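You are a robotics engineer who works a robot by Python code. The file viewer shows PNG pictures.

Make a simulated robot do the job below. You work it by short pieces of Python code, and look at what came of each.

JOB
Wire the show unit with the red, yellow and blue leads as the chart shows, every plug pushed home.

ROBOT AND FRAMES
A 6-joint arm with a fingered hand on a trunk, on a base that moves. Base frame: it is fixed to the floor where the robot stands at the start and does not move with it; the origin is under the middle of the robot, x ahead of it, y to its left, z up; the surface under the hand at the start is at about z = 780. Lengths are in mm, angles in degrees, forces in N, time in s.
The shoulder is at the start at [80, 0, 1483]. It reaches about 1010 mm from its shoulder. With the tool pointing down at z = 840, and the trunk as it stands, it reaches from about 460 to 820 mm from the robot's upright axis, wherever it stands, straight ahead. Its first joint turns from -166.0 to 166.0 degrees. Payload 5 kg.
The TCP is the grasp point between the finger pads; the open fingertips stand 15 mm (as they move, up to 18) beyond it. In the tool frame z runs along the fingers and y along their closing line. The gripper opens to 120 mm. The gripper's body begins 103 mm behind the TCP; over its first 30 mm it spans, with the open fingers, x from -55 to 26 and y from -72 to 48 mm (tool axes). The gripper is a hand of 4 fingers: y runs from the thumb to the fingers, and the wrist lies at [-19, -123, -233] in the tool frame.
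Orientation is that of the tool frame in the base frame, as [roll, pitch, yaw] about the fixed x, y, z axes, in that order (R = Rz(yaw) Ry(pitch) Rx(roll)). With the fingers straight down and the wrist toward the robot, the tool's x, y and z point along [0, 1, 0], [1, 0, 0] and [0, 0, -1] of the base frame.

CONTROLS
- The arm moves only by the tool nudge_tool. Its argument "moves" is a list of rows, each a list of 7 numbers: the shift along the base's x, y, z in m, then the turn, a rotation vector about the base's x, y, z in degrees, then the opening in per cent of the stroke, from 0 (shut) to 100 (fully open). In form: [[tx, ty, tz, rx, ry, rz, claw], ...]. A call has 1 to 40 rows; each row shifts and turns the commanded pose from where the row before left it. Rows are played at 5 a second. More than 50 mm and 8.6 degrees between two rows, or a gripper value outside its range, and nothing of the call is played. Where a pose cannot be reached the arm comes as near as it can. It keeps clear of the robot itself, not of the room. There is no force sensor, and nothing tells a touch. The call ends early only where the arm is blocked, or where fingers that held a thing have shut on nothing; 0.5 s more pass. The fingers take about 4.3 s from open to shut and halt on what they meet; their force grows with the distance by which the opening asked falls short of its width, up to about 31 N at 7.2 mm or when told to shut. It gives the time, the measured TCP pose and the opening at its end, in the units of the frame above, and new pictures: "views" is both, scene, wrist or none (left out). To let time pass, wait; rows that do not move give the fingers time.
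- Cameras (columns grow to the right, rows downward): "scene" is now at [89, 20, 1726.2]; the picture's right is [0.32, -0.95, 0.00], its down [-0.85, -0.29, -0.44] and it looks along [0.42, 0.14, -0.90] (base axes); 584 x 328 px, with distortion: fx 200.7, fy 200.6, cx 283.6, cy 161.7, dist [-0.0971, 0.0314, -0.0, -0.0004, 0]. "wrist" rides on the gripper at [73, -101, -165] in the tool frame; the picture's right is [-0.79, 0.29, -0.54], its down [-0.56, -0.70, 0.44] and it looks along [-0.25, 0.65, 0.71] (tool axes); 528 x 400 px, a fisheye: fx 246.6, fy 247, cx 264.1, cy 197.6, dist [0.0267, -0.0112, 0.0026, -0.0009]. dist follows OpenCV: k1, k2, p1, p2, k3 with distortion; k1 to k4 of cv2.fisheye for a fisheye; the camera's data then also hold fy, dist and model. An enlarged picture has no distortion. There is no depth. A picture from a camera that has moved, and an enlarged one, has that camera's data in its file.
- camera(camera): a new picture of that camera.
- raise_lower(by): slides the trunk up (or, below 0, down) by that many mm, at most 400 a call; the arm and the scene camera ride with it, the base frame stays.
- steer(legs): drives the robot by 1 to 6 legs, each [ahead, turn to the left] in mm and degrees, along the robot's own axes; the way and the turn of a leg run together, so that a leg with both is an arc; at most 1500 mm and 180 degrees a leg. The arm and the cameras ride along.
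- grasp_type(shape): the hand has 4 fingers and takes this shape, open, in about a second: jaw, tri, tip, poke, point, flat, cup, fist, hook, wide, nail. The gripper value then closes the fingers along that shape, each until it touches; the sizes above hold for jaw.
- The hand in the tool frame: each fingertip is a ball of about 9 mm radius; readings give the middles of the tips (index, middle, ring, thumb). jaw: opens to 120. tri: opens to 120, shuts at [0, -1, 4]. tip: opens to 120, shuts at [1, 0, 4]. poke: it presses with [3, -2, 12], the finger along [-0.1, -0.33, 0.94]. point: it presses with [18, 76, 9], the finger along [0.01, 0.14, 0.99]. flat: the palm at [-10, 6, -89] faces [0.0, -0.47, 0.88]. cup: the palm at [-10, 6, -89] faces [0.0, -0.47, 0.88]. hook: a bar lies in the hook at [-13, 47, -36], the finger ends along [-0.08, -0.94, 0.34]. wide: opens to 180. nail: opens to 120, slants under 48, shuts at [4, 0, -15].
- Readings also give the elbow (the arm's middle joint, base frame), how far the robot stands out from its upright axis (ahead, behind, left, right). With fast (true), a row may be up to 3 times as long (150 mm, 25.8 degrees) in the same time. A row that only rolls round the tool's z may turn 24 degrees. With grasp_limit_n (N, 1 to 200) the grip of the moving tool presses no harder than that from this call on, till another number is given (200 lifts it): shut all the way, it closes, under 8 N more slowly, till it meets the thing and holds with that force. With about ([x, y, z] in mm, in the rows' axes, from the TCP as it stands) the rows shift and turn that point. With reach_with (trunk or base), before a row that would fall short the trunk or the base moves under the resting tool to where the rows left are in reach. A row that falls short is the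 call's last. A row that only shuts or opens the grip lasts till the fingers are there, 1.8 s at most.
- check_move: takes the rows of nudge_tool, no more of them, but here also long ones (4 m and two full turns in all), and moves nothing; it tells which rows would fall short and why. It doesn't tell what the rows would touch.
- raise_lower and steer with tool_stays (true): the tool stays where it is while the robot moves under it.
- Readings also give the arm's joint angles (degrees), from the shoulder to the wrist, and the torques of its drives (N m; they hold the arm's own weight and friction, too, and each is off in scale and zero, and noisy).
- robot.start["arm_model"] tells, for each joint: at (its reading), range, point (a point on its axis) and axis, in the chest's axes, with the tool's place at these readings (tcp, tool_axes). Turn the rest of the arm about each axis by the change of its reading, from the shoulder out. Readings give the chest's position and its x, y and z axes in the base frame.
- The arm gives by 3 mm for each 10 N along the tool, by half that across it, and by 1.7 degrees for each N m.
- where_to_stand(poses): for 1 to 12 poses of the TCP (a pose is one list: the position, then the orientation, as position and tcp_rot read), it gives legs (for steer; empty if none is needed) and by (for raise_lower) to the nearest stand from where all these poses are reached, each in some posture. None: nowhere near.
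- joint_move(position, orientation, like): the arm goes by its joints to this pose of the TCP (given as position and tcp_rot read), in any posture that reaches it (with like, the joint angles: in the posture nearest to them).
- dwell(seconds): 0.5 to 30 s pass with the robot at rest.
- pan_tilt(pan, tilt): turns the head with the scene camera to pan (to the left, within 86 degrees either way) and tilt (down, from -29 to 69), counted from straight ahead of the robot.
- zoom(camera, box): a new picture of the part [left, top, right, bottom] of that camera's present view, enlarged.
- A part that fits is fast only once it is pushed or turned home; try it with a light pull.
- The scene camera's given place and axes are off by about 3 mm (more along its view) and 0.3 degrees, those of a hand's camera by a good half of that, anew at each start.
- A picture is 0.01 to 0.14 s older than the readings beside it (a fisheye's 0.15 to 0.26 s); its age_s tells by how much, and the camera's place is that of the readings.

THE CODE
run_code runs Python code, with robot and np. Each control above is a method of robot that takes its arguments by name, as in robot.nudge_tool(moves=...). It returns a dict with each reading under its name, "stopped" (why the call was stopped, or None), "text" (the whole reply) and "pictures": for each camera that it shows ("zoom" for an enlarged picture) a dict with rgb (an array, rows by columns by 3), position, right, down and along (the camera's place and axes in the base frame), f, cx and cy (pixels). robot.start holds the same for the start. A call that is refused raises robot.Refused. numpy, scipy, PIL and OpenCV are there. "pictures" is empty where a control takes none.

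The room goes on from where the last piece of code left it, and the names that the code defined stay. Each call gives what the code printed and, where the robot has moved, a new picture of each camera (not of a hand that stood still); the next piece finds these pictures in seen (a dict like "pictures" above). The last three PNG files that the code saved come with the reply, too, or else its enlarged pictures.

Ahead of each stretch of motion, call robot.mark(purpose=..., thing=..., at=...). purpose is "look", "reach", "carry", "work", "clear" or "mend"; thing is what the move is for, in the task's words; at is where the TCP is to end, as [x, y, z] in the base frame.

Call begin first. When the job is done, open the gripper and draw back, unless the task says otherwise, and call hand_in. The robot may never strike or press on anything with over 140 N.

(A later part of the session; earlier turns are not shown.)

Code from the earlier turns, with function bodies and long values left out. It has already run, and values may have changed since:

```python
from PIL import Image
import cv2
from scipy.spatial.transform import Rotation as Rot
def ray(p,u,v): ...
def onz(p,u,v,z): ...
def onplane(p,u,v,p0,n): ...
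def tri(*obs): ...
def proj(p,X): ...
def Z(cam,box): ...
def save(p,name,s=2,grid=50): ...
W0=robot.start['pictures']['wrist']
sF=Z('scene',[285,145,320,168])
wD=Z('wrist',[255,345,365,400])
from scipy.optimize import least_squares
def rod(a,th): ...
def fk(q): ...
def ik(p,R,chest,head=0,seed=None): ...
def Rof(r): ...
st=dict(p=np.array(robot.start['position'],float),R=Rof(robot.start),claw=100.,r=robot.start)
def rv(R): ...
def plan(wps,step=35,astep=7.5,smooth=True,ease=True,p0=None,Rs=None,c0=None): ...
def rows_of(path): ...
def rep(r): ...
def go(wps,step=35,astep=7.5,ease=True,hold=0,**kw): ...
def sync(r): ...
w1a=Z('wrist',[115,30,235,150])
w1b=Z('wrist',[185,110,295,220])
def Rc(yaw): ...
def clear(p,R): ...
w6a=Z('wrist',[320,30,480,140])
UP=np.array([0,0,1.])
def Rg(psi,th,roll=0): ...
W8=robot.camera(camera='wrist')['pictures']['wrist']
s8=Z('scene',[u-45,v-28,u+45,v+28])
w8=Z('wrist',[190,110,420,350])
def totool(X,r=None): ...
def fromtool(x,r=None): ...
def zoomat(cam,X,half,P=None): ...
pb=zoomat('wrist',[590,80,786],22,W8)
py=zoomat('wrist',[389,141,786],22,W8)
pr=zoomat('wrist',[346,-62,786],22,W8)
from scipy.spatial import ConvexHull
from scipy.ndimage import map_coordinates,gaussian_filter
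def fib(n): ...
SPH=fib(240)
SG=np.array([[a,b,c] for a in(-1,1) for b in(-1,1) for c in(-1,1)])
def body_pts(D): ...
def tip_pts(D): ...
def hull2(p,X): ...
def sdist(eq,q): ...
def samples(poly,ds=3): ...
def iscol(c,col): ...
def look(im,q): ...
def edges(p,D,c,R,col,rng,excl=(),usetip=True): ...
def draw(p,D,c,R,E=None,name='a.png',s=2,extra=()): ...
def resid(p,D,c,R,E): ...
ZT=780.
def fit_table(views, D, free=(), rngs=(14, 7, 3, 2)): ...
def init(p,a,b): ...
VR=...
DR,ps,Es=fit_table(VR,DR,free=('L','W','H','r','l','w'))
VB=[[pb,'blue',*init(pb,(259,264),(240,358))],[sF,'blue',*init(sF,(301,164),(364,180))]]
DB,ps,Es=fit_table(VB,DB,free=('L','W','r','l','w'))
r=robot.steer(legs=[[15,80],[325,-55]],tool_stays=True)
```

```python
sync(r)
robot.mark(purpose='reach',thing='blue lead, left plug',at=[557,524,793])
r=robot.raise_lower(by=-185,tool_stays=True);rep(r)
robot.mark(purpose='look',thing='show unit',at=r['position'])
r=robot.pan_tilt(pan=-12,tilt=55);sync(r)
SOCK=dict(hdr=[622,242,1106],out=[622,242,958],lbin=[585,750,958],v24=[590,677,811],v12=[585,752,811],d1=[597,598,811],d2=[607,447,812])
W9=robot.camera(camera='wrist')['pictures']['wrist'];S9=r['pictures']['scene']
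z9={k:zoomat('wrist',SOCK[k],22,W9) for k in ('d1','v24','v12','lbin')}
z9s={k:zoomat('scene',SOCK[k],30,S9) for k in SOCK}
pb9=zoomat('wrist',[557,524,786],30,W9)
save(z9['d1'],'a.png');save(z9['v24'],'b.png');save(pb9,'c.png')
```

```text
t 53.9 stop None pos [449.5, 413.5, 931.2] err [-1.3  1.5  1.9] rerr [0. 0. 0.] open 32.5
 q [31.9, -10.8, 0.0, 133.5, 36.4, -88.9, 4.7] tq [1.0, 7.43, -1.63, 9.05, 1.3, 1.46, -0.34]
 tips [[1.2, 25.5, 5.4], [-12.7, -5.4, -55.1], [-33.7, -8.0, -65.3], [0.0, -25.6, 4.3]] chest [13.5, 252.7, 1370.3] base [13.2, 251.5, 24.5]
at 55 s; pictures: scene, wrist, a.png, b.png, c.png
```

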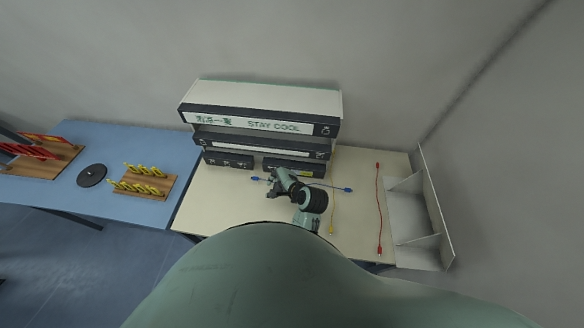

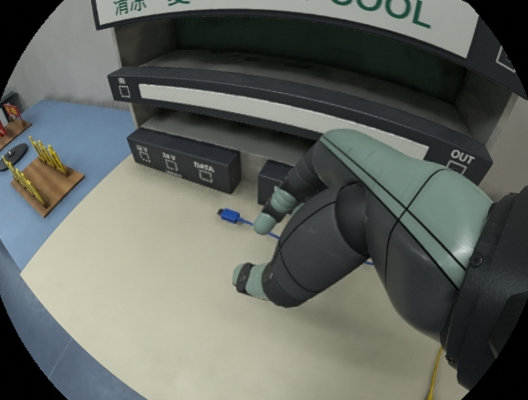

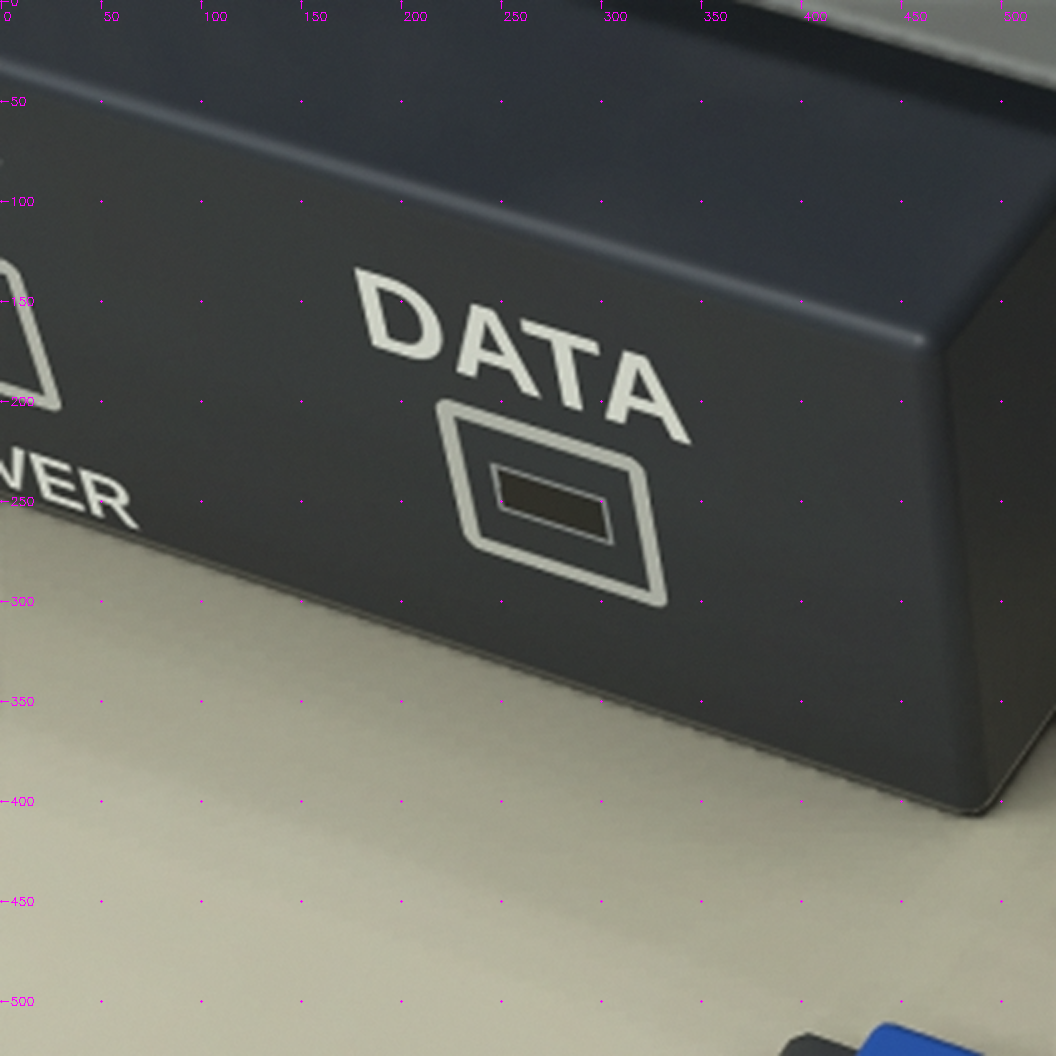

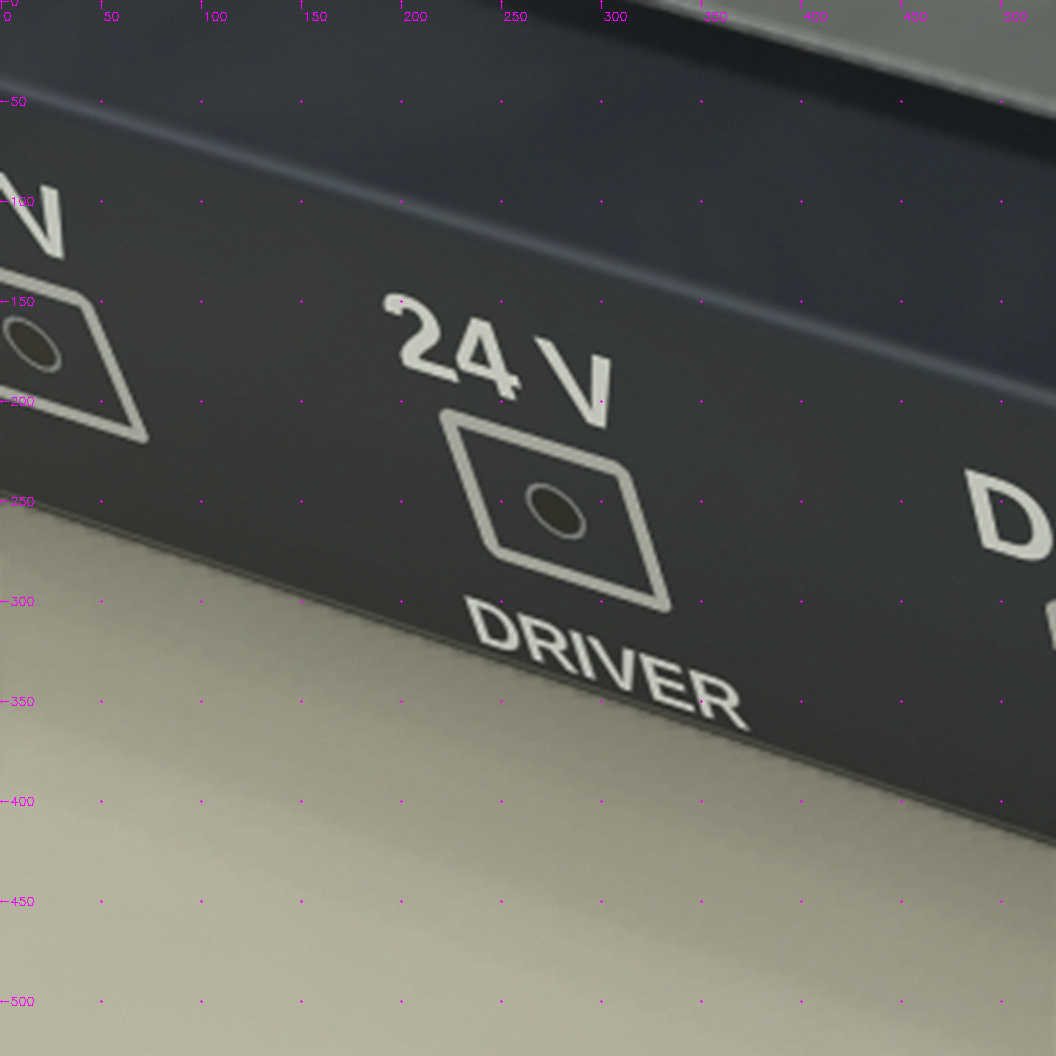

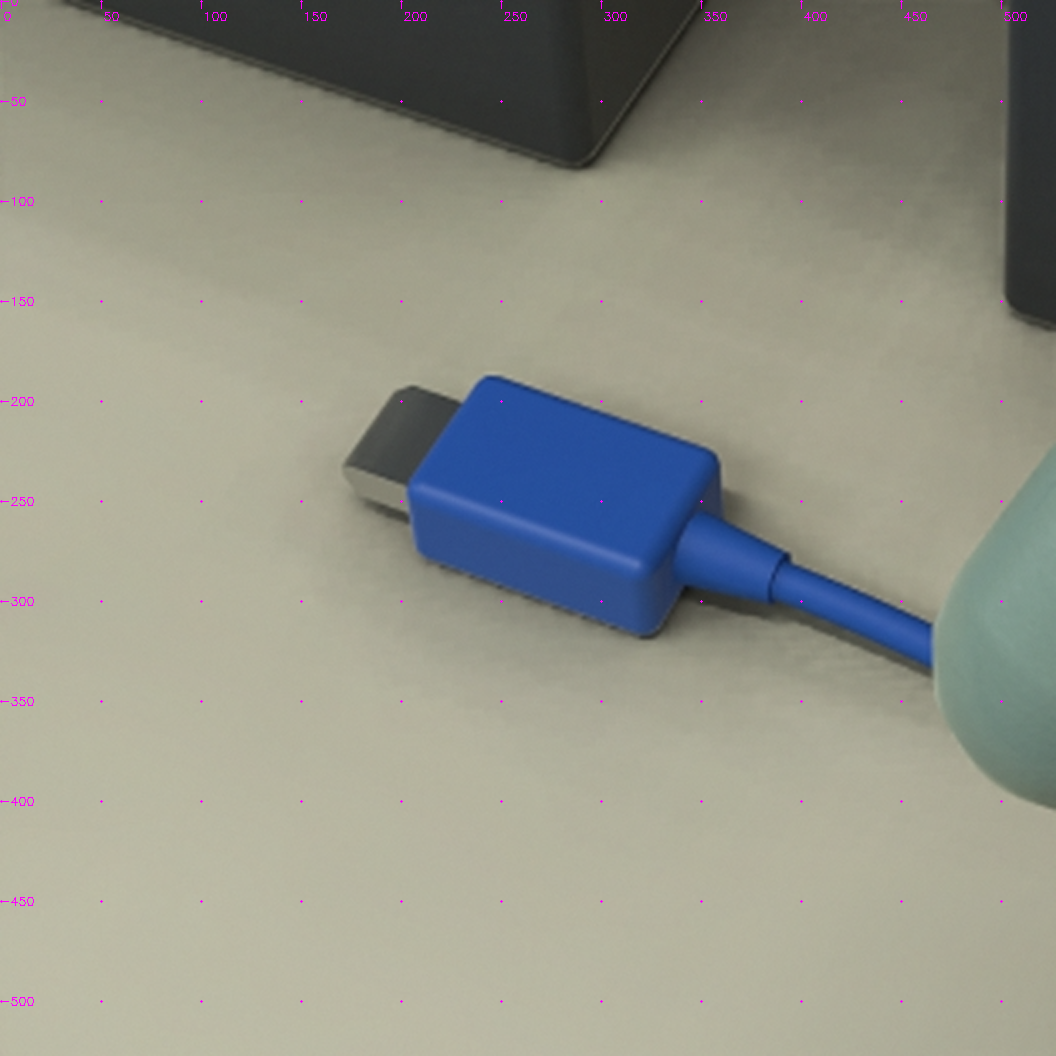

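```python
PHI=4.3;FR=[11.5,11.5]
def UAX(phi=None):
    return rod(UP,PHI if phi is None else phi)   # columns: inward normal, left, up
def frame_lines(c,R,fr):
    a,b=fr;k=np.array([[0,a,b],[0,-a,b],[0,-a,-b],[0,a,-b]])@R.T+c
    return k
def ridge(p,c,R,fr,rng,excl=()):
    g=gaussian_filter(p['rgb'].astype(float).min(2),.6);k=proj(p,frame_lines(c,R,fr));out=[]
    ko=proj(p,frame_lines(c,R,[fr[0]+1,fr[1]+1]))
    for i in range(4):
        A,B=k[i],k[(i+1)%4];L=np.linalg.norm(B-A);t=(B-A)/L;n=np.array([t[1],-t[0]]);pts=[]
        hw=abs(((ko[i]+ko[(i+1)%4])/2-A)@n)
        for f in np.linspace(.17,.83,max(6,int(L/4))):
            q=A+f*(B-A)
            if any(cv2.pointPolygonTest(np.array(e,np.float32),(float(q[0]),float(q[1])),False)>=0 for e in excl): continue
            s=np.arange(-rng-hw-4,rng+hw+4.01,.25);Q=q+s[:,None]*n
            if Q.min()<0 or Q[:,0].max()>g.shape[1]-1 or Q[:,1].max()>g.shape[0]-1: continue
            v=map_coordinates(g,[Q[:,1],Q[:,0]],order=1);m=np.abs(s)<=rng;j=np.where(m,v,0).argmax();lo=np.percentile(v,15)
            if v[j]-lo<25: continue
            h=(v[j]+lo)/2;a=j;b=j
            while a>0 and v[a]>h:a-=1
            while b<len(s)-1 and v[b]>h:b+=1
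            if v[a]>h or v[b]>h: continue
            sa=s[a]+.25*(h-v[a])/(v[a+1]-v[a]);sb=s[b]-.25*(h-v[b])/(v[b-1]-v[b])
            if not(1.3*hw<sb-sa<3*hw+2.5): continue
            pts.append(q+n*(sa+sb)/2)
        out.append(np.array(pts).reshape(-1,2))
    return out
def fres(p,c,R,fr,E):
    k=proj(p,frame_lines(c,R,fr));out=[]
    for i in range(4):
        A,B=k[i],k[(i+1)%4];t=(B-A)/np.linalg.norm(B-A);out.append((E[i]-A)@np.array([t[1],-t[0]]))
    return np.concatenate(out)
def find_frame(p,c,R=None,fr=None,excl=(),search=45):
    R=UAX() if R is None else R;fr=fr or FR;c=np.array(c,float)
    g=gaussian_filter(p['rgb'].astype(float).min(2),1.2);k=proj(p,frame_lines(c,R,fr));sz=np.linalg.norm(k[0]-k[2])
    g=g-gaussian_filter(g,max(3,sz/20));q,_=samples(k,max(1,sz/30))
    d=np.mgrid[-search:search+1,-search:search+1].reshape(2,-1).T
    sc=np.clip(map_coordinates(g,[(q[None,:,1]+d[:,None,1]),(q[None,:,0]+d[:,None,0])],order=1),-10,25).mean(1)
    uv=proj(p,c)[0]+d[sc.argmax()];c=onplane(p,*uv,c,R[:,0]);x=np.array([0,0,*fr],float)
    for rng in (max(3,sz/20),3,2):
        E=ridge(p,c+R[:,1:]@x[:2],R,x[2:],rng,excl)
        s=least_squares(lambda x:np.r_[fres(p,c+R[:,1:]@x[:2],R,x[2:],E),(x[2:]-fr)*.5],x,loss='cauchy',f_scale=.5);x=s.x
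    return c+R[:,1:]@x[:2],x[2:],E,np.median(np.abs(s.fun))
OBS=[]  # (view id, cam, socket, pic, ridge points)
def addobs(vid,cam,k,p,**kw):
    c,fr,E,m=find_frame(p,SOCK[k],**kw);print(vid,cam,k,c,np.round(fr,2).tolist(),[len(e) for e in E],round(m,2))
    OBS.append((vid,cam,k,p,E));return c,E
for k,p in z9.items(): addobs('w9','wrist',k,p)
for k,p in z9s.items(): addobs('s9','scene',k,p,search=25)
VB=[[pb9,'blue',*init(pb9,(281,252),(186,216))],[pb,'blue',589,79,-88]]
DB2,ps,Es=fit_table(VB,DB,free=('L','W','H','r','l','w','h'));print({k:round(float(v),2) for k,v in DB2.items()})
draw(pb9,DB2,*ps[0],Es[0],'a.png');save(z9s['d2'],'b.png')
```

```text
w9 wrist d1 [597.2 595.6 815.5] [11.91, 9.94] [25, 17, 24, 17] 0.05
w9 wrist v24 [590.2 673.7 817. ] [11.85, 9.89] [23, 17, 22, 18] 0.04
w9 wrist v12 [585.3 748.6 816.7] [11.86, 9.91] [21, 18, 20, 18] 0.06
w9 wrist lbin [585.1 748.3 963.5] [11.83, 9.88] [22, 27, 21, 27] 0.04
s9 scene hdr [ 621.9  243.4 1105. ] [11.88, 11.5] [16, 10, 0, 9] 0.04
s9 scene out [621.9 243.  959.5] [11.91, 9.92] [14, 7, 13, 6] 0.04
s9 scene lbin [584.9 750.7 957.1] [11.9, 9.96] [12, 7, 12, 7] 0.04
s9 scene v24 [590.1 675.7 810.4] [11.92, 9.95] [11, 6, 11, 6] 0.02
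s9 scene v12 [585.1 750.9 808.9] [11.92, 10.0] [10, 6, 10, 6] 0.03
s9 scene d1 [597.1 596.5 808.8] [11.96, 9.98] [11, 6, 11, 6] 0.03
s9 scene d2 [607.  446.8 810.9] [11.71, 9.97] [11, 1, 8, 6] 0.03
med res 0.22 328 [[559.8, 522.5, 93.7], [588.8, 78.7, -88.0]]
{'L': 26.92, 'W': 16.48, 'H': 12.54, 'r': 0.0, 'l': 9.89, 'w': 12.77, 'h': 3.43, 'c': 1.5, 'k': 0.8, 'round': 0.0}
at 55 s; pictures: a.png, b.png
```

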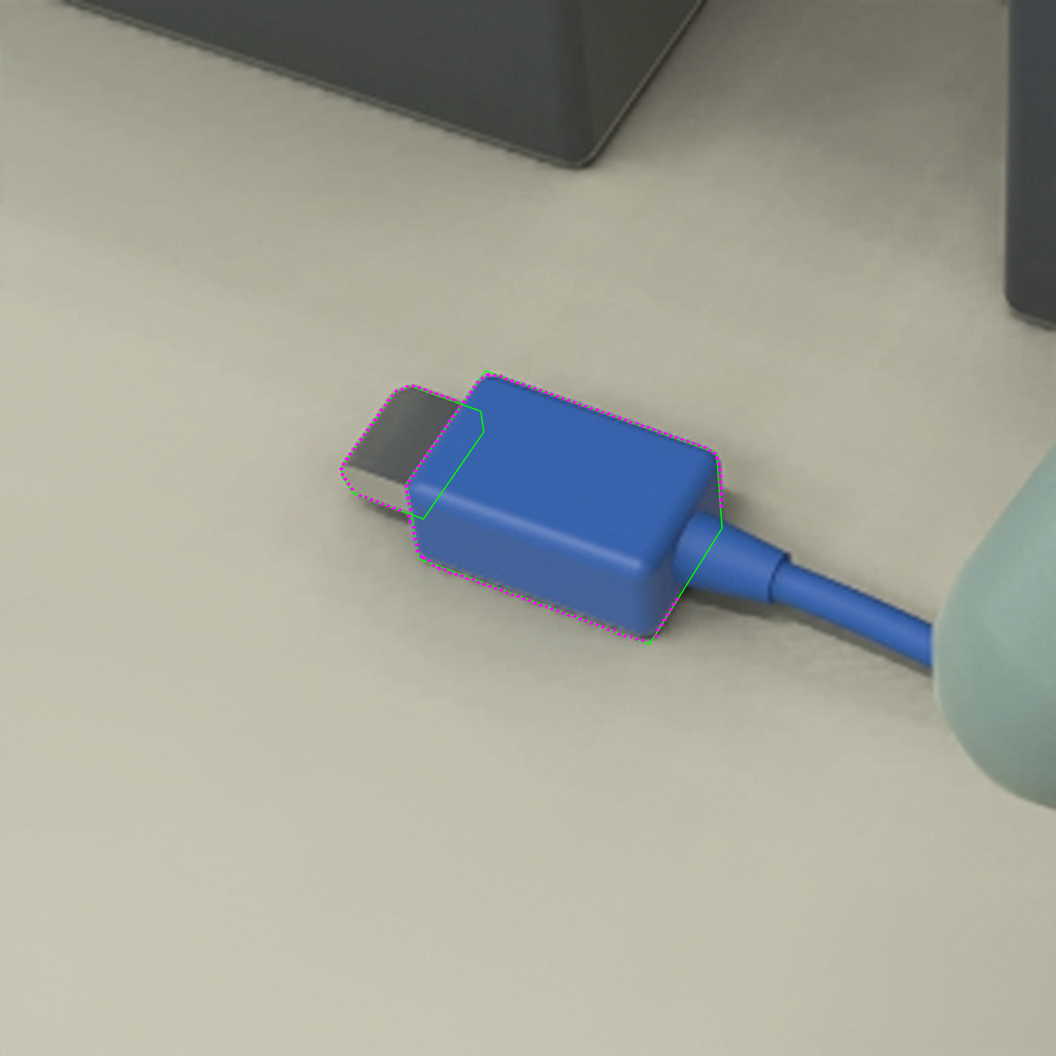

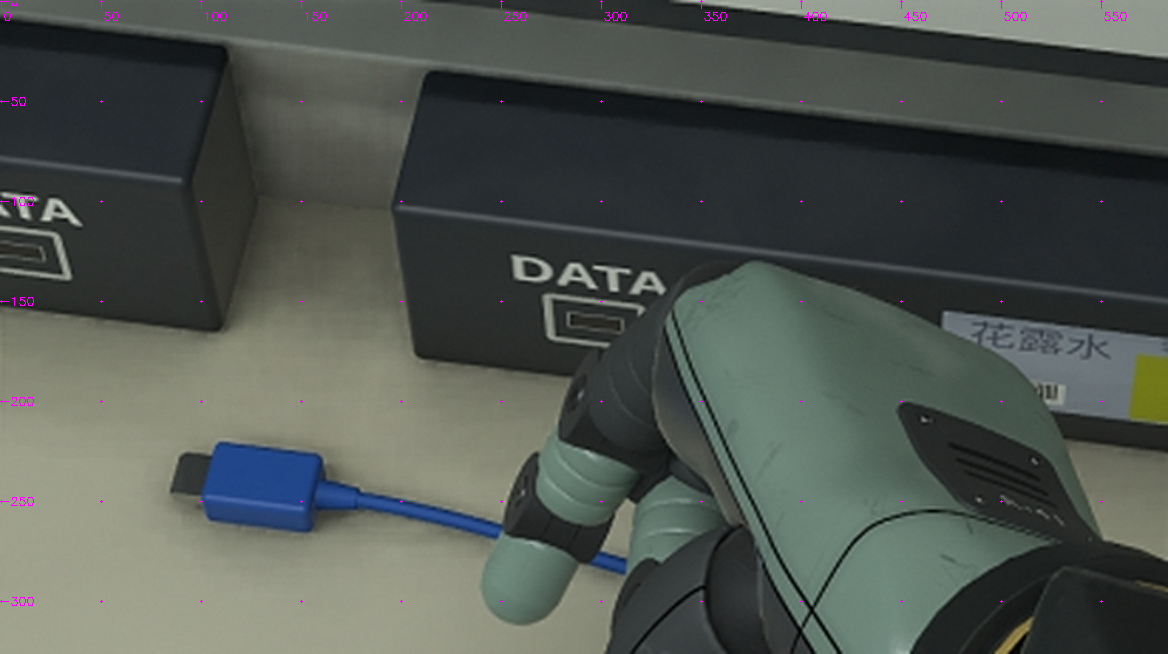

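```python
FR=[12.,10.]
OBS=[o for o in OBS if not(o[0]=='s9' and o[2]=='hdr')];addobs('s9','scene','hdr',z9s['hdr'],search=25)
for vid,cam,k,p in [('w1','wrist','v12',w1a),('w1','wrist','v24',w1a),('w1','wrist','d1',w1a),('w1','wrist','d2',w1b),('w6','wrist','hdr',w6a),('w6','wrist','out',w6a)]:
    addobs(vid,cam,k,p,search=20)
def camR(p):
    M=np.array([p['right'],p['down'],p['along']]).T;U,_,V=np.linalg.svd(M);return U@V
def setcam(p,o,M):
    q=dict(p);q['position']=o;q['right'],q['down'],q['along']=M.T;return q
def adj(p,d):
    M=camR(p);return setcam(p,np.array(p['position'])+M@d[:3],M@Rot.from_rotvec(np.radians(d[3:6])).as_matrix())
KS=list(SOCK)
CAL=dict(wrist=np.zeros(6),scene=np.zeros(6))
def bundle(verbose=True):
    global PHI
    vids=sorted({o[0] for o in OBS});O=np.array([597.,597,812])
    loc0=np.array([UAX(4.3).T@(np.array(SOCK[k])-O) for k in KS])
    x0=np.r_[4.3,0,loc0[:,1:].ravel(),np.zeros(len(KS)),CAL['wrist'],CAL['scene'],np.zeros(6*len(vids))]
    n=len(KS)
    def un(x):
        R=UAX(x[0]);yz=x[2:2+2*n].reshape(-1,2);dx=x[2+2*n:2+3*n];c={k:O+R@np.r_[x[1]+dx[i],yz[i]] for i,k in enumerate(KS)}
        b=2+3*n;return R,c,dx,dict(wrist=x[b:b+6],scene=x[b+6:b+12]),dict(zip(vids,x[b+12:].reshape(-1,6)))
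    def f(x):
        R,c,dx,cal,dv=un(x)
        out=[fres(adj(p,cal[cam]+dv[vid]),c[k],R,FR,E)/.25 for vid,cam,k,p,E in OBS]
        out+=[dx/.05,cal['wrist']/[1.7,1.7,2.5,.17,.17,.17],cal['scene']/[3,3,5,.3,.3,.3]]
        out+=[dv[v]/(np.array([.6,.6,.6,.1,.1,.1])*(4 if v in('w1','w6') else 1)) for v in vids]
        return np.concatenate(out)
    s=least_squares(f,x0,loss='soft_l1',f_scale=2,max_nfev=25);R,c,dx,cal,dv=un(s.x)
    PHI=s.x[0];SOCK.update(c);CAL.update(cal)
    if verbose:
        print('phi',PHI.round(2),'rms',np.sqrt(np.mean(s.fun**2)).round(2))
        for k in KS: print(' ',k,c[k],R.T@(c[k]-c['d1']))
        print({k:np.round(v,2).tolist() for k,v in cal.items()});print({k:np.round(v,2).tolist() for k,v in dv.items()})
    return dv
dv=bundle()
p=adj(z9s['d2'],CAL['scene']+dv['s9']);U=UAX()
tou=lambda X:UAX().T@(np.array(X)-SOCK['d1'])
print('strip top',onplane(p,197,103,SOCK['d2'],U[:,0]),'bottom',onplane(p,208,178,SOCK['d2'],U[:,0]),'drv top',onplane(p,95,90,SOCK['d2'],U[:,0]),'drv bot',onplane(p,109,165,SOCK['d2'],U[:,0]))
pw=adj(z9['d1'],CAL['wrist']+dv['w9']);print('drv bot w',onplane(pw,300,347,SOCK['d2'],U[:,0]),onplane(pw,300,122,SOCK['d2'],U[:,0]))
Rt=Rof(st['r'])
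for n,(u,v),xx in [('PIP',(289,197),19),('DIP',(261,246),14),('tip',(260,292),1),('knuckle',(360,131),8),('knuckle2',(380,131),-5),('ringkn',(495,177),-45)]:
    print(n,totool(onplane(p,u,v,fromtool([xx,0,0]),Rt[:,0])))
```

```text
s9 scene hdr [ 621.9  243.4 1106.6] [11.89, 9.9] [16, 9, 15, 9] 0.05
w1 wrist v12 [585.1 750.9 815. ] [11.87, 9.87] [13, 6, 12, 6] 0.01
w1 wrist v24 [590.1 676.1 815.9] [11.82, 9.84] [12, 6, 11, 5] 0.02
w1 wrist d1 [597.  597.7 813.7] [11.89, 9.9] [11, 6, 10, 6] 0.02
w1 wrist d2 [606.9 448.9 815.8] [11.85, 9.84] [14, 6, 14, 6] 0.02
w6 wrist hdr [ 622.1  241.3 1106.7] [11.9, 9.93] [6, 10, 6, 10] 0.02
w6 wrist out [622.  241.9 958.8] [11.95, 9.91] [6, 5, 6, 5] 0.03
phi 4.32 rms 0.5
  hdr [ 624.7  242.4 1106.6] [   0.1 -355.7  296.1]
  out [624.7 242.1 958.5] [   0. -356.  148.]
  lbin [586.1 752.3 958.6] [  0.  155.6 148.1]
  v24 [591.8 677.3 810.4] [ 0.1 80.4 -0.1]
  v12 [586.1 752.3 810.5] [  0.  155.6  -0. ]
  d1 [597.8 597.1 810.5] [0. 0. 0.]
  d2 [609.1 447.2 810.3] [  -0.  -150.4   -0.2]
{'wrist': [0.2, 1.48, 1.11, -0.04, -0.04, -0.13], 'scene': [0.14, -0.37, -2.94, 0.06, 0.01, 0.04]}
{'s9': [0.01, -0.14, -1.39, 0.01, 0.0, 0.0], 'w1': [1.33, 0.27, -0.14, 0.11, -0.09, 0.04], 'w6': [-0.44, 0.38, -0.69, 0.01, 0.23, 0.12], 'w9': [-0.21, 0.37, 0.87, -0.02, -0.02, -0.06]}
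strip top [605.5 495.  851.9] bottom [605.4 495.4 782.9] drv top [601.6 546.  852.4] drv bot [601.5 547.8 783.6]
drv bot w [597.9 595.6 781.6] [598.7 584.5 850.7]
PIP [ 19.   39.4 -41.8]
DIP [ 14.   32.5 -11.5]
tip [ 1.  25.3 11.1]
knuckle [  8.   57.5 -75.6]
knuckle2 [ -5.   66.2 -68.9]
ringkn [-45.   47.7 -92.9]
at 55 s; pictures: none, as the robot has not moved
```

```python
def WZ(X,half=22):
    return adj(zoomat('wrist',X,half),CAL['wrist'])
def SZ(X,half=30):
    return adj(zoomat('scene',X,half),CAL['scene'])
ZT=780.5
DB.update(H=12.7)
_,ps,Es=fit_table([[adj(pb9,CAL['wrist']+dv['w9']),'blue',559,522,94]],DB)
_,ps2,Es=fit_table([[p,'blue',559,522,94]],DB)
cP=ps[0][0];print(tou(cP))
BALL=np.array([.7,0,4.5])
def pinch(c,psi,th,back=1.5,side=0,zb=790.):
    R=Rg(psi,th);M=rod(UP,psi);b=np.r_[c[:2],zb]+M@[-back,side,0];return b-R@BALL,R
Pg,Rgr=pinch(cP,88,35,side=2)
wps=[(Pg+[-25,-15,60],Rgr,23),(Pg+[-4,0,25],Rgr,23,20)]
print(robot.check_move(moves=rows_of(plan(wps+[(Pg,Rgr)])))['text'],ik(Pg,Rgr,st['r']['chest position'],24.5,seed=st['r']['joint angles']))
robot.mark(purpose='reach',thing='blue lead, left plug',at=Pg.tolist())
r=go(wps)
h1=WZ(cP,45);_,ps,Es=fit_table([[h1,'blue',cP[0],cP[1],94]],DB)
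def ballrings(r,p):
    out=[]
    for i in (0,3):
        c=fromtool(r['fingertips'][i],r);d=c-p['position'];d/=np.linalg.norm(d);a=np.cross(d,UP);a/=np.linalg.norm(a);b=np.cross(d,a)
        t=np.linspace(0,2*np.pi,40)[:,None];out.append(c+9*(np.cos(t)*a+np.sin(t)*b))
    return out
draw(h1,DB,*ps[0],Es[0],'a.png',extra=ballrings(r,h1));hs=SZ(cP+[0,-20,30],35);draw(hs,DB,*ps[0],None,'b.png',extra=ballrings(r,hs))
for k in ('d1','v24','v12','lbin'): addobs('w10','wrist',k,zoomat('wrist',SOCK[k],26))
```

```text
med res 0.3 174 [[556.9, 520.5, 93.8]]
med res 0.27 72 [[557.3, 521.0, 94.3]]
[-46.5 -73.3 -23.7]
every row is in reach
fingertips at the last pose, as now bent (base frame): [[579.0, 520.0, 789.0], [548.0, 476.0, 831.0], [544.0, 453.0, 827.0], [528.0, 520.0, 789.0]] [(array([ 10.5,  -4.2,   0. , 102.5,  20.1, -53. ,  22.6]), np.float64(2.7851838170701015e-13))]
t 57.5 stop None pos [549.1, 518.1, 816.2] err [-1.7  2.2 -2.1] rerr [ 0.1 -0.1  0. ] open 29.3
 q [10.0, -4.7, 0.0, 106.6, 18.9, -56.1, 24.7] tq [-0.28, 11.65, -1.8, 10.81, 0.61, 1.72, -0.28]
 tips [[1.4, 23.1, 5.0], [-11.2, -4.5, -56.4], [-33.7, -8.0, -65.3], [0.3, -24.5, 3.4]] chest [13.5, 252.7, 1370.5] base [13.2, 251.5, 24.5]
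med res 0.3 140 [[558.9, 520.0, 93.8]]
w10 wrist d1 [598.  594.6 815.5] [11.83, 9.84] [46, 28, 43, 28] 0.06
w10 wrist v24 [592.1 673.5 815.8] [11.8, 9.83] [40, 29, 38, 30] 0.05
w10 wrist v12 [586.5 747.1 816.1] [11.79, 9.83] [29, 25, 28, 26] 0.05
w10 wrist lbin [586.5 747.6 962. ] [11.79, 9.84] [9, 15, 9, 15] 0.02
at 57 s; pictures: scene, wrist, a.png, b.png
```

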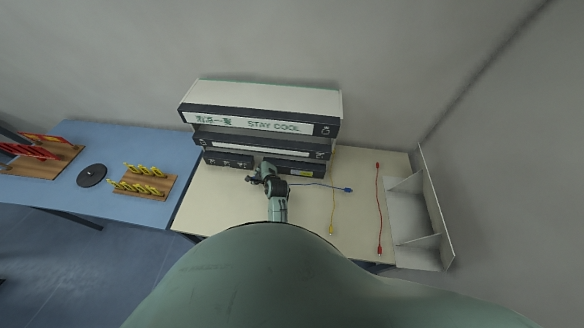

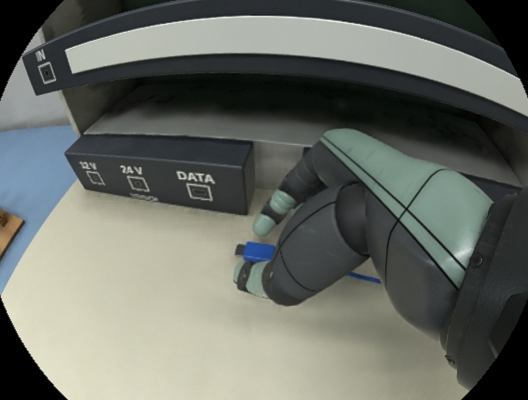

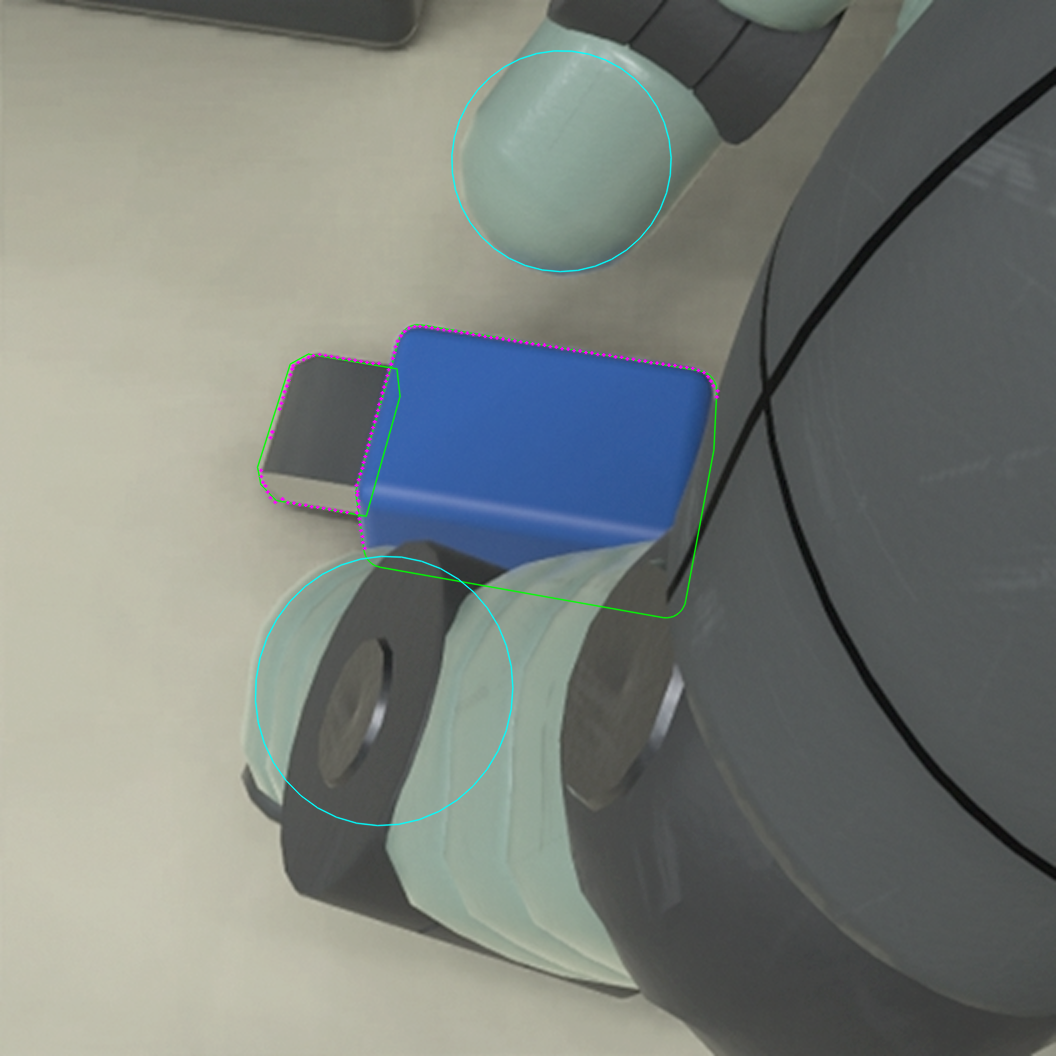

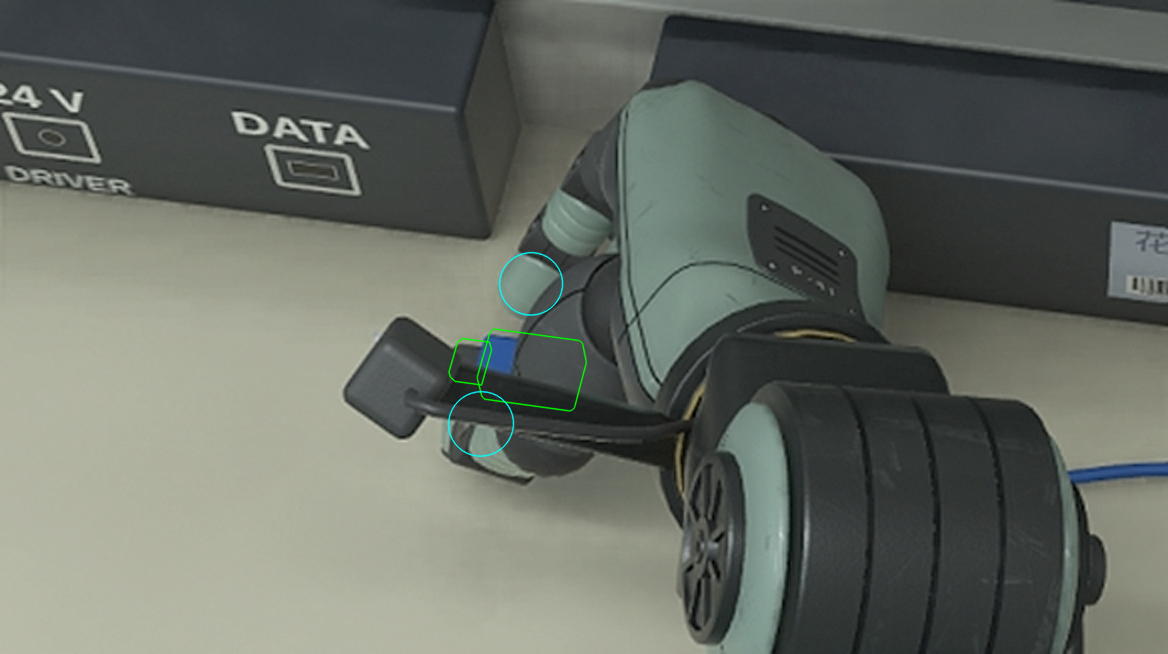

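```python
cal_old=CAL['wrist'].copy()
dv=bundle()
h1r=zoomat('wrist',cP,45);h1=adj(h1r,CAL['wrist']+dv['w10'])
hb=adj(zoomat('wrist',[600,570,781],30),CAL['wrist']+dv['w10']);save(hb,'b.png')
for zt in (779.5,780.5,781.5):
    ZT=zt;print(zt);fit_table([[h1,'blue',cP[0],cP[1],94],[adj(pb9,CAL['wrist']+dv['w9']),'blue',557,521,94],[adj(z9s['d2'],CAL['scene']+dv['s9']),'blue',557,521,94]],DB)
ZT=780.5
print('true-read',camR(h1)@dv['w10'][:3])
# where the plug will appear when pinched
Rt=Rof(st['r']);cc=fromtool(Rgr.T@(cP-Pg));draw(h1,DB,cc,rod(UP,93.8),None,'a.png');
```

```text
phi 4.24 rms 0.41
  hdr [ 624.5  242.  1107.6] [   0.1 -355.6  296.5]
  out [624.6 241.5 959.3] [   0.  -356.2  148.1]
  lbin [586.7 752.  959.4] [  0.1 155.8 148.2]
  v24 [592.3 676.8 811.1] [ 0.1 80.4 -0. ]
  v12 [586.7 751.8 811.2] [  0.  155.6  -0. ]
  d1 [598.2 596.6 811.2] [0. 0. 0.]
  d2 [609.3 446.7 810.8] [   0.1 -150.4   -0.4]
{'wrist': [-0.62, 1.53, 0.54, -0.09, 0.04, -0.08], 'scene': [-1.52, -1.12, -5.81, 0.04, 0.13, 0.1]}
{'s9': [-0.06, -0.04, -0.07, 0.0, 0.01, 0.01], 'w1': [2.66, -0.2, -0.19, 0.08, -0.15, 0.06], 'w10': [-0.43, 0.26, -0.27, -0.06, -0.02, -0.0], 'w6': [-2.2, 0.95, -1.46, 0.06, 0.34, 0.14], 'w9': [0.32, -0.12, 0.42, 0.02, 0.02, -0.04]}
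779.5
med res 0.28 394 [[558.2, 521.1, 93.9], [558.2, 521.0, 93.8], [558.4, 521.1, 94.2]]
780.5
med res 0.28 386 [[557.6, 520.8, 93.8], [557.5, 520.5, 93.7], [557.8, 520.9, 94.2]]
781.5
med res 0.3 382 [[557.0, 520.5, 93.5], [556.9, 519.9, 93.7], [557.3, 520.6, 94.3]]
true-read [-0.5  0.3  0. ]
at 57 s; pictures: b.png, a.png
```

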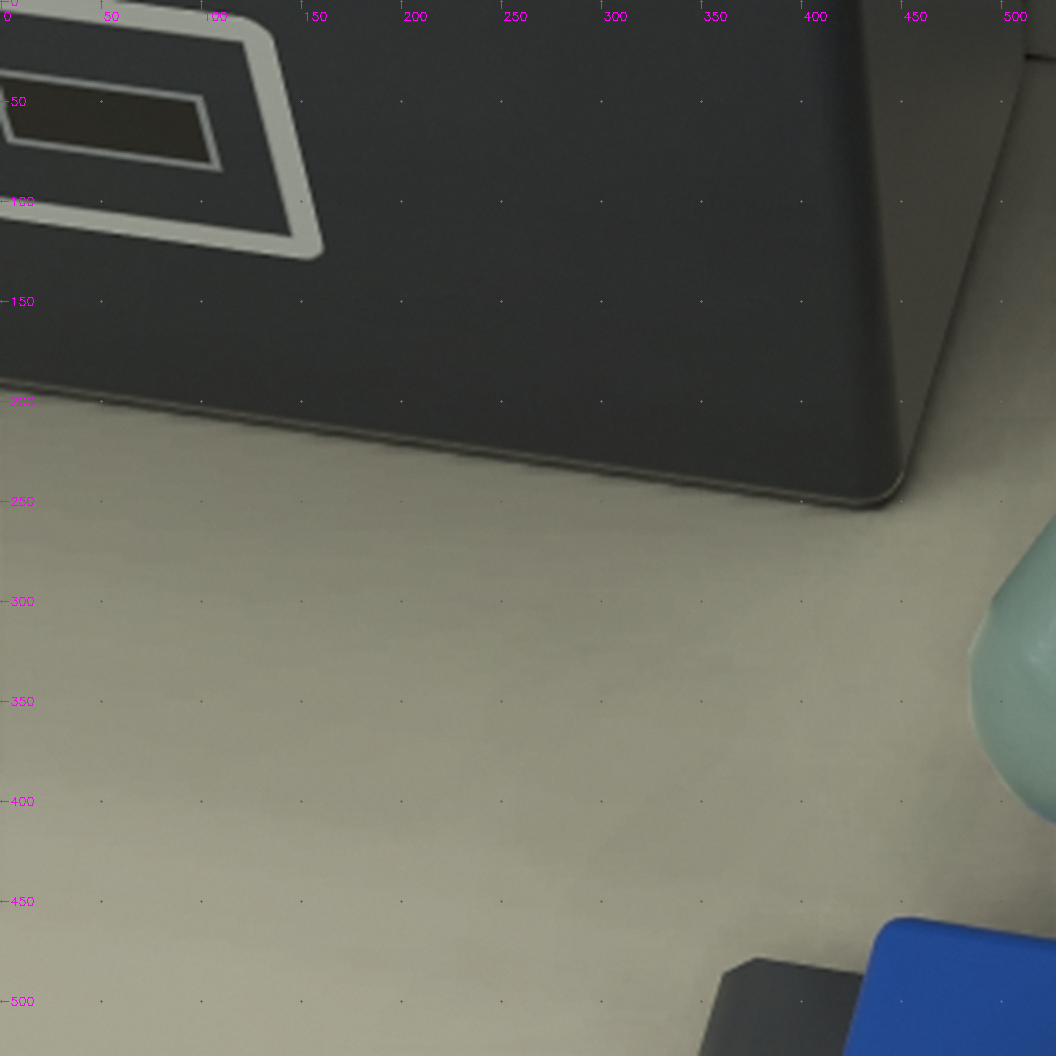

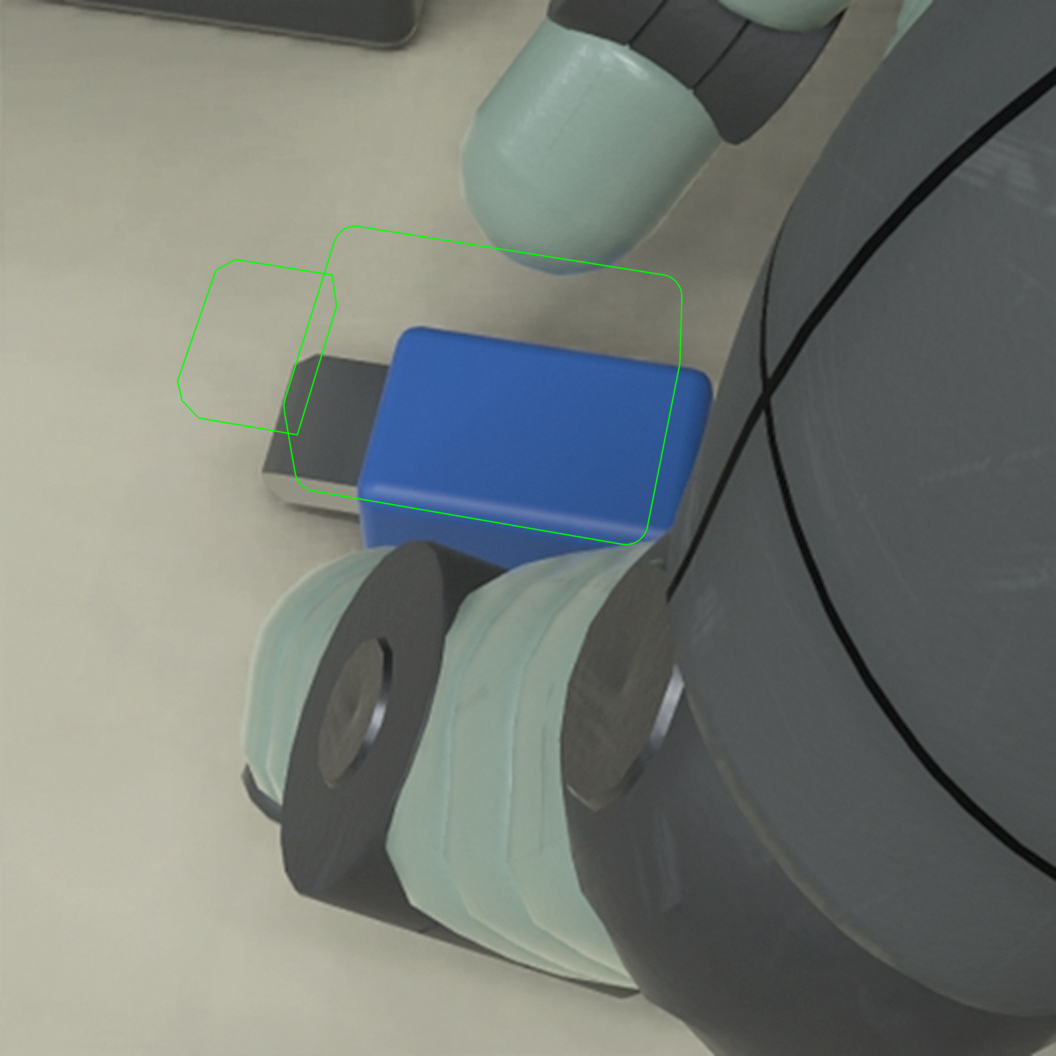

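```python
ZT=780.
cP=np.array([557.9,521,786.3])
st['p']=np.array(st['r']['position'])+[-.5,.3,0]
Pg,Rgr=pinch(cP,90.5,35,side=.5,zb=789.7)
r=go([(Pg+[-.5,0,14],Rgr),(Pg,Rgr)],step=9)
def tipsW(r): return np.array([fromtool(r['fingertips'][i],r) for i in (0,3)])
print(tipsW(r))
h2=WZ(cP,40);_,ps,Es=fit_table([[h2,'blue',cP[0],cP[1],94]],DB);draw(h2,DB,*ps[0],Es[0],'a.png',extra=ballrings(r,h2));
```

```text
t 58.9 stop None pos [555.6, 515.1, 795.8] err [-1.8 -1.2  2.8] rerr [-0.1 -0.6 -0. ] open 26.1
 q [11.7, -3.2, 0.0, 101.7, 23.0, -54.0, 18.3] tq [2.16, 13.08, -1.98, 9.7, -0.21, 2.41, -0.19]
 tips [[0.8, 21.9, 5.8], [-11.2, -4.5, -56.4], [-33.7, -8.0, -65.3], [0.7, -24.1, 3.2]] chest [10.7, 251.4, 1370.7] base [13.1, 251.5, 24.5]
[[577.5 519.3 791.7]
 [531.5 517.3 793.3]]
med res 0.26 213 [[556.4, 522.2, 94.1]]
at 59 s; pictures: scene, wrist, a.png
```

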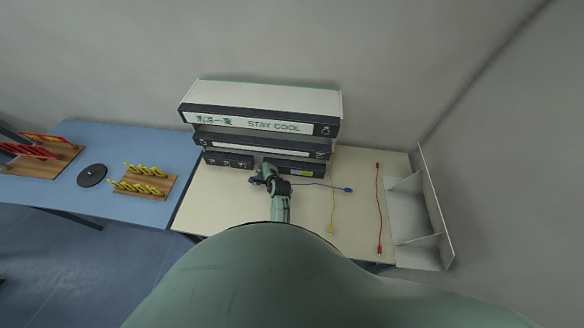

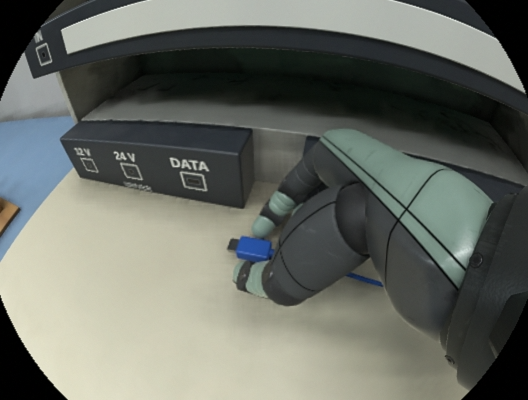

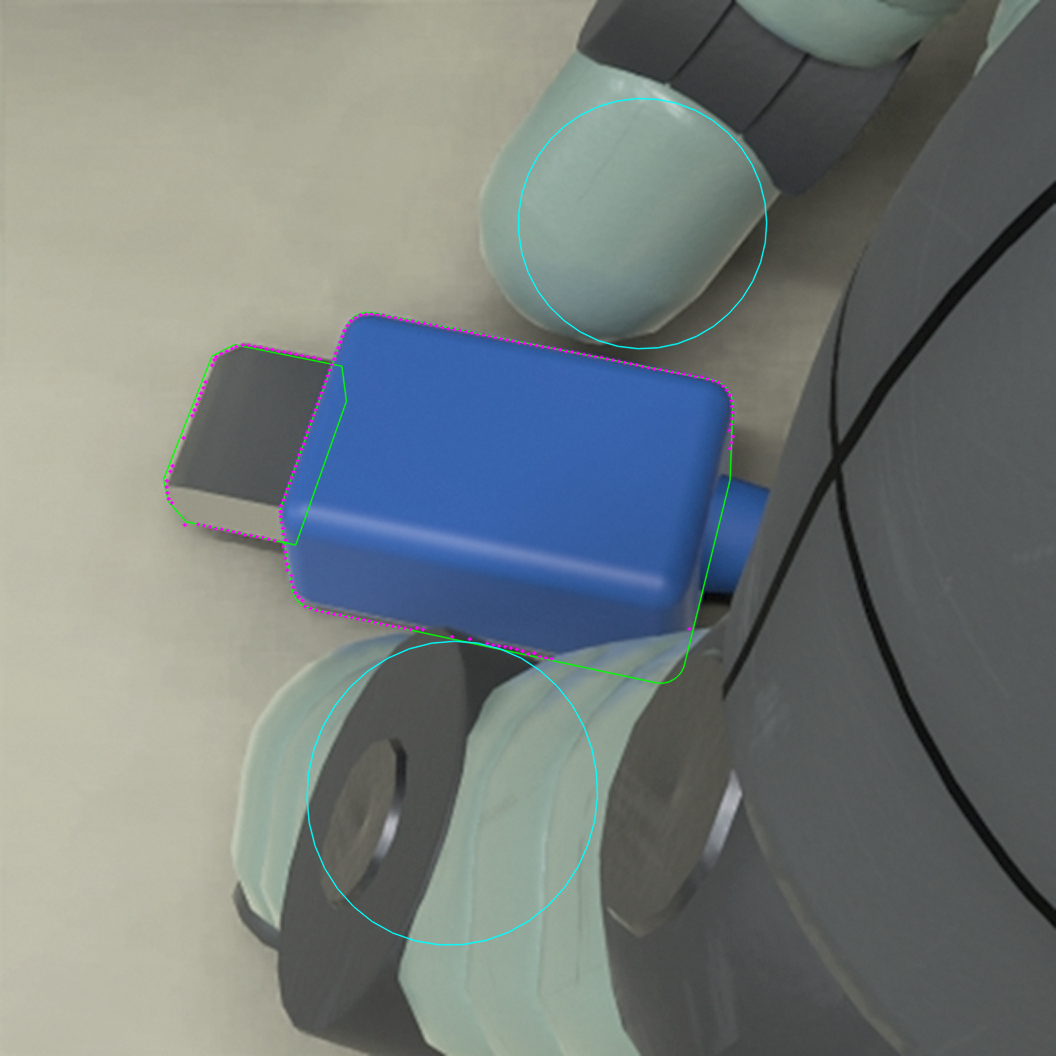

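```python
rc=robot.camera(camera='wrist');print(rc['text'],[k for k in rc])
print(totool(rc['pictures']['wrist']['position']),totool(seen['wrist']['position']),totool(W0['position'],robot.start))
print(rv(Rof(st['r']).T@camR(rc['pictures']['wrist'])),rv(Rof(robot.start).T@camR(W0)))
def locate(keys,cam='wrist',half=26,excl={},prior=1.5,vid=None,search=45):
    ob=[]
    for k in keys:
        p=zoomat(cam,SOCK[k],half);c,fr,E,m=find_frame(adj(p,CAL[cam]),SOCK[k],excl=excl.get(k,()),search=search);ob.append((k,p,E))
        if vid: OBS.append((vid,cam,k,p,E))
    R=UAX()
    f=lambda d:np.concatenate([fres(adj(p,CAL[cam]+d),SOCK[k],R,FR,E)/.25 for k,p,E in ob]+[d/np.array([1,1,1,.15,.15,.15])/prior])
    s=least_squares(f,np.zeros(6),loss='soft_l1',f_scale=2);M=camR(ob[0][1])
    print('locate',cam,'dp',M@s.x[:3],'dr',np.round(M@s.x[3:],2).tolist(),'rms',np.sqrt(np.mean(s.fun**2)).round(2),[[len(e) for e in o[2]] for o in ob])
    return CAL[cam]+s.x
dd=locate(['d1','v24','v12'])
```

```text
taken ['stopped', 'text', 'taken', 'pictures']
[  73.5 -101.2 -165.9] [  73.5 -101.2 -165.9] [  71.1 -100.7 -164.1]
[-34.8  47.9 140.6] [-34.6  48.  140.5]
locate wrist dp [ 1.6 -0.8 -1.2] dr [-0.03, -0.1, -0.06] rms 0.37 [[48, 31, 46, 32], [40, 32, 38, 33], [28, 27, 27, 27]]
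at 59 s; pictures: 113_zoom.png, 115_zoom.png, 117_zoom.png
```

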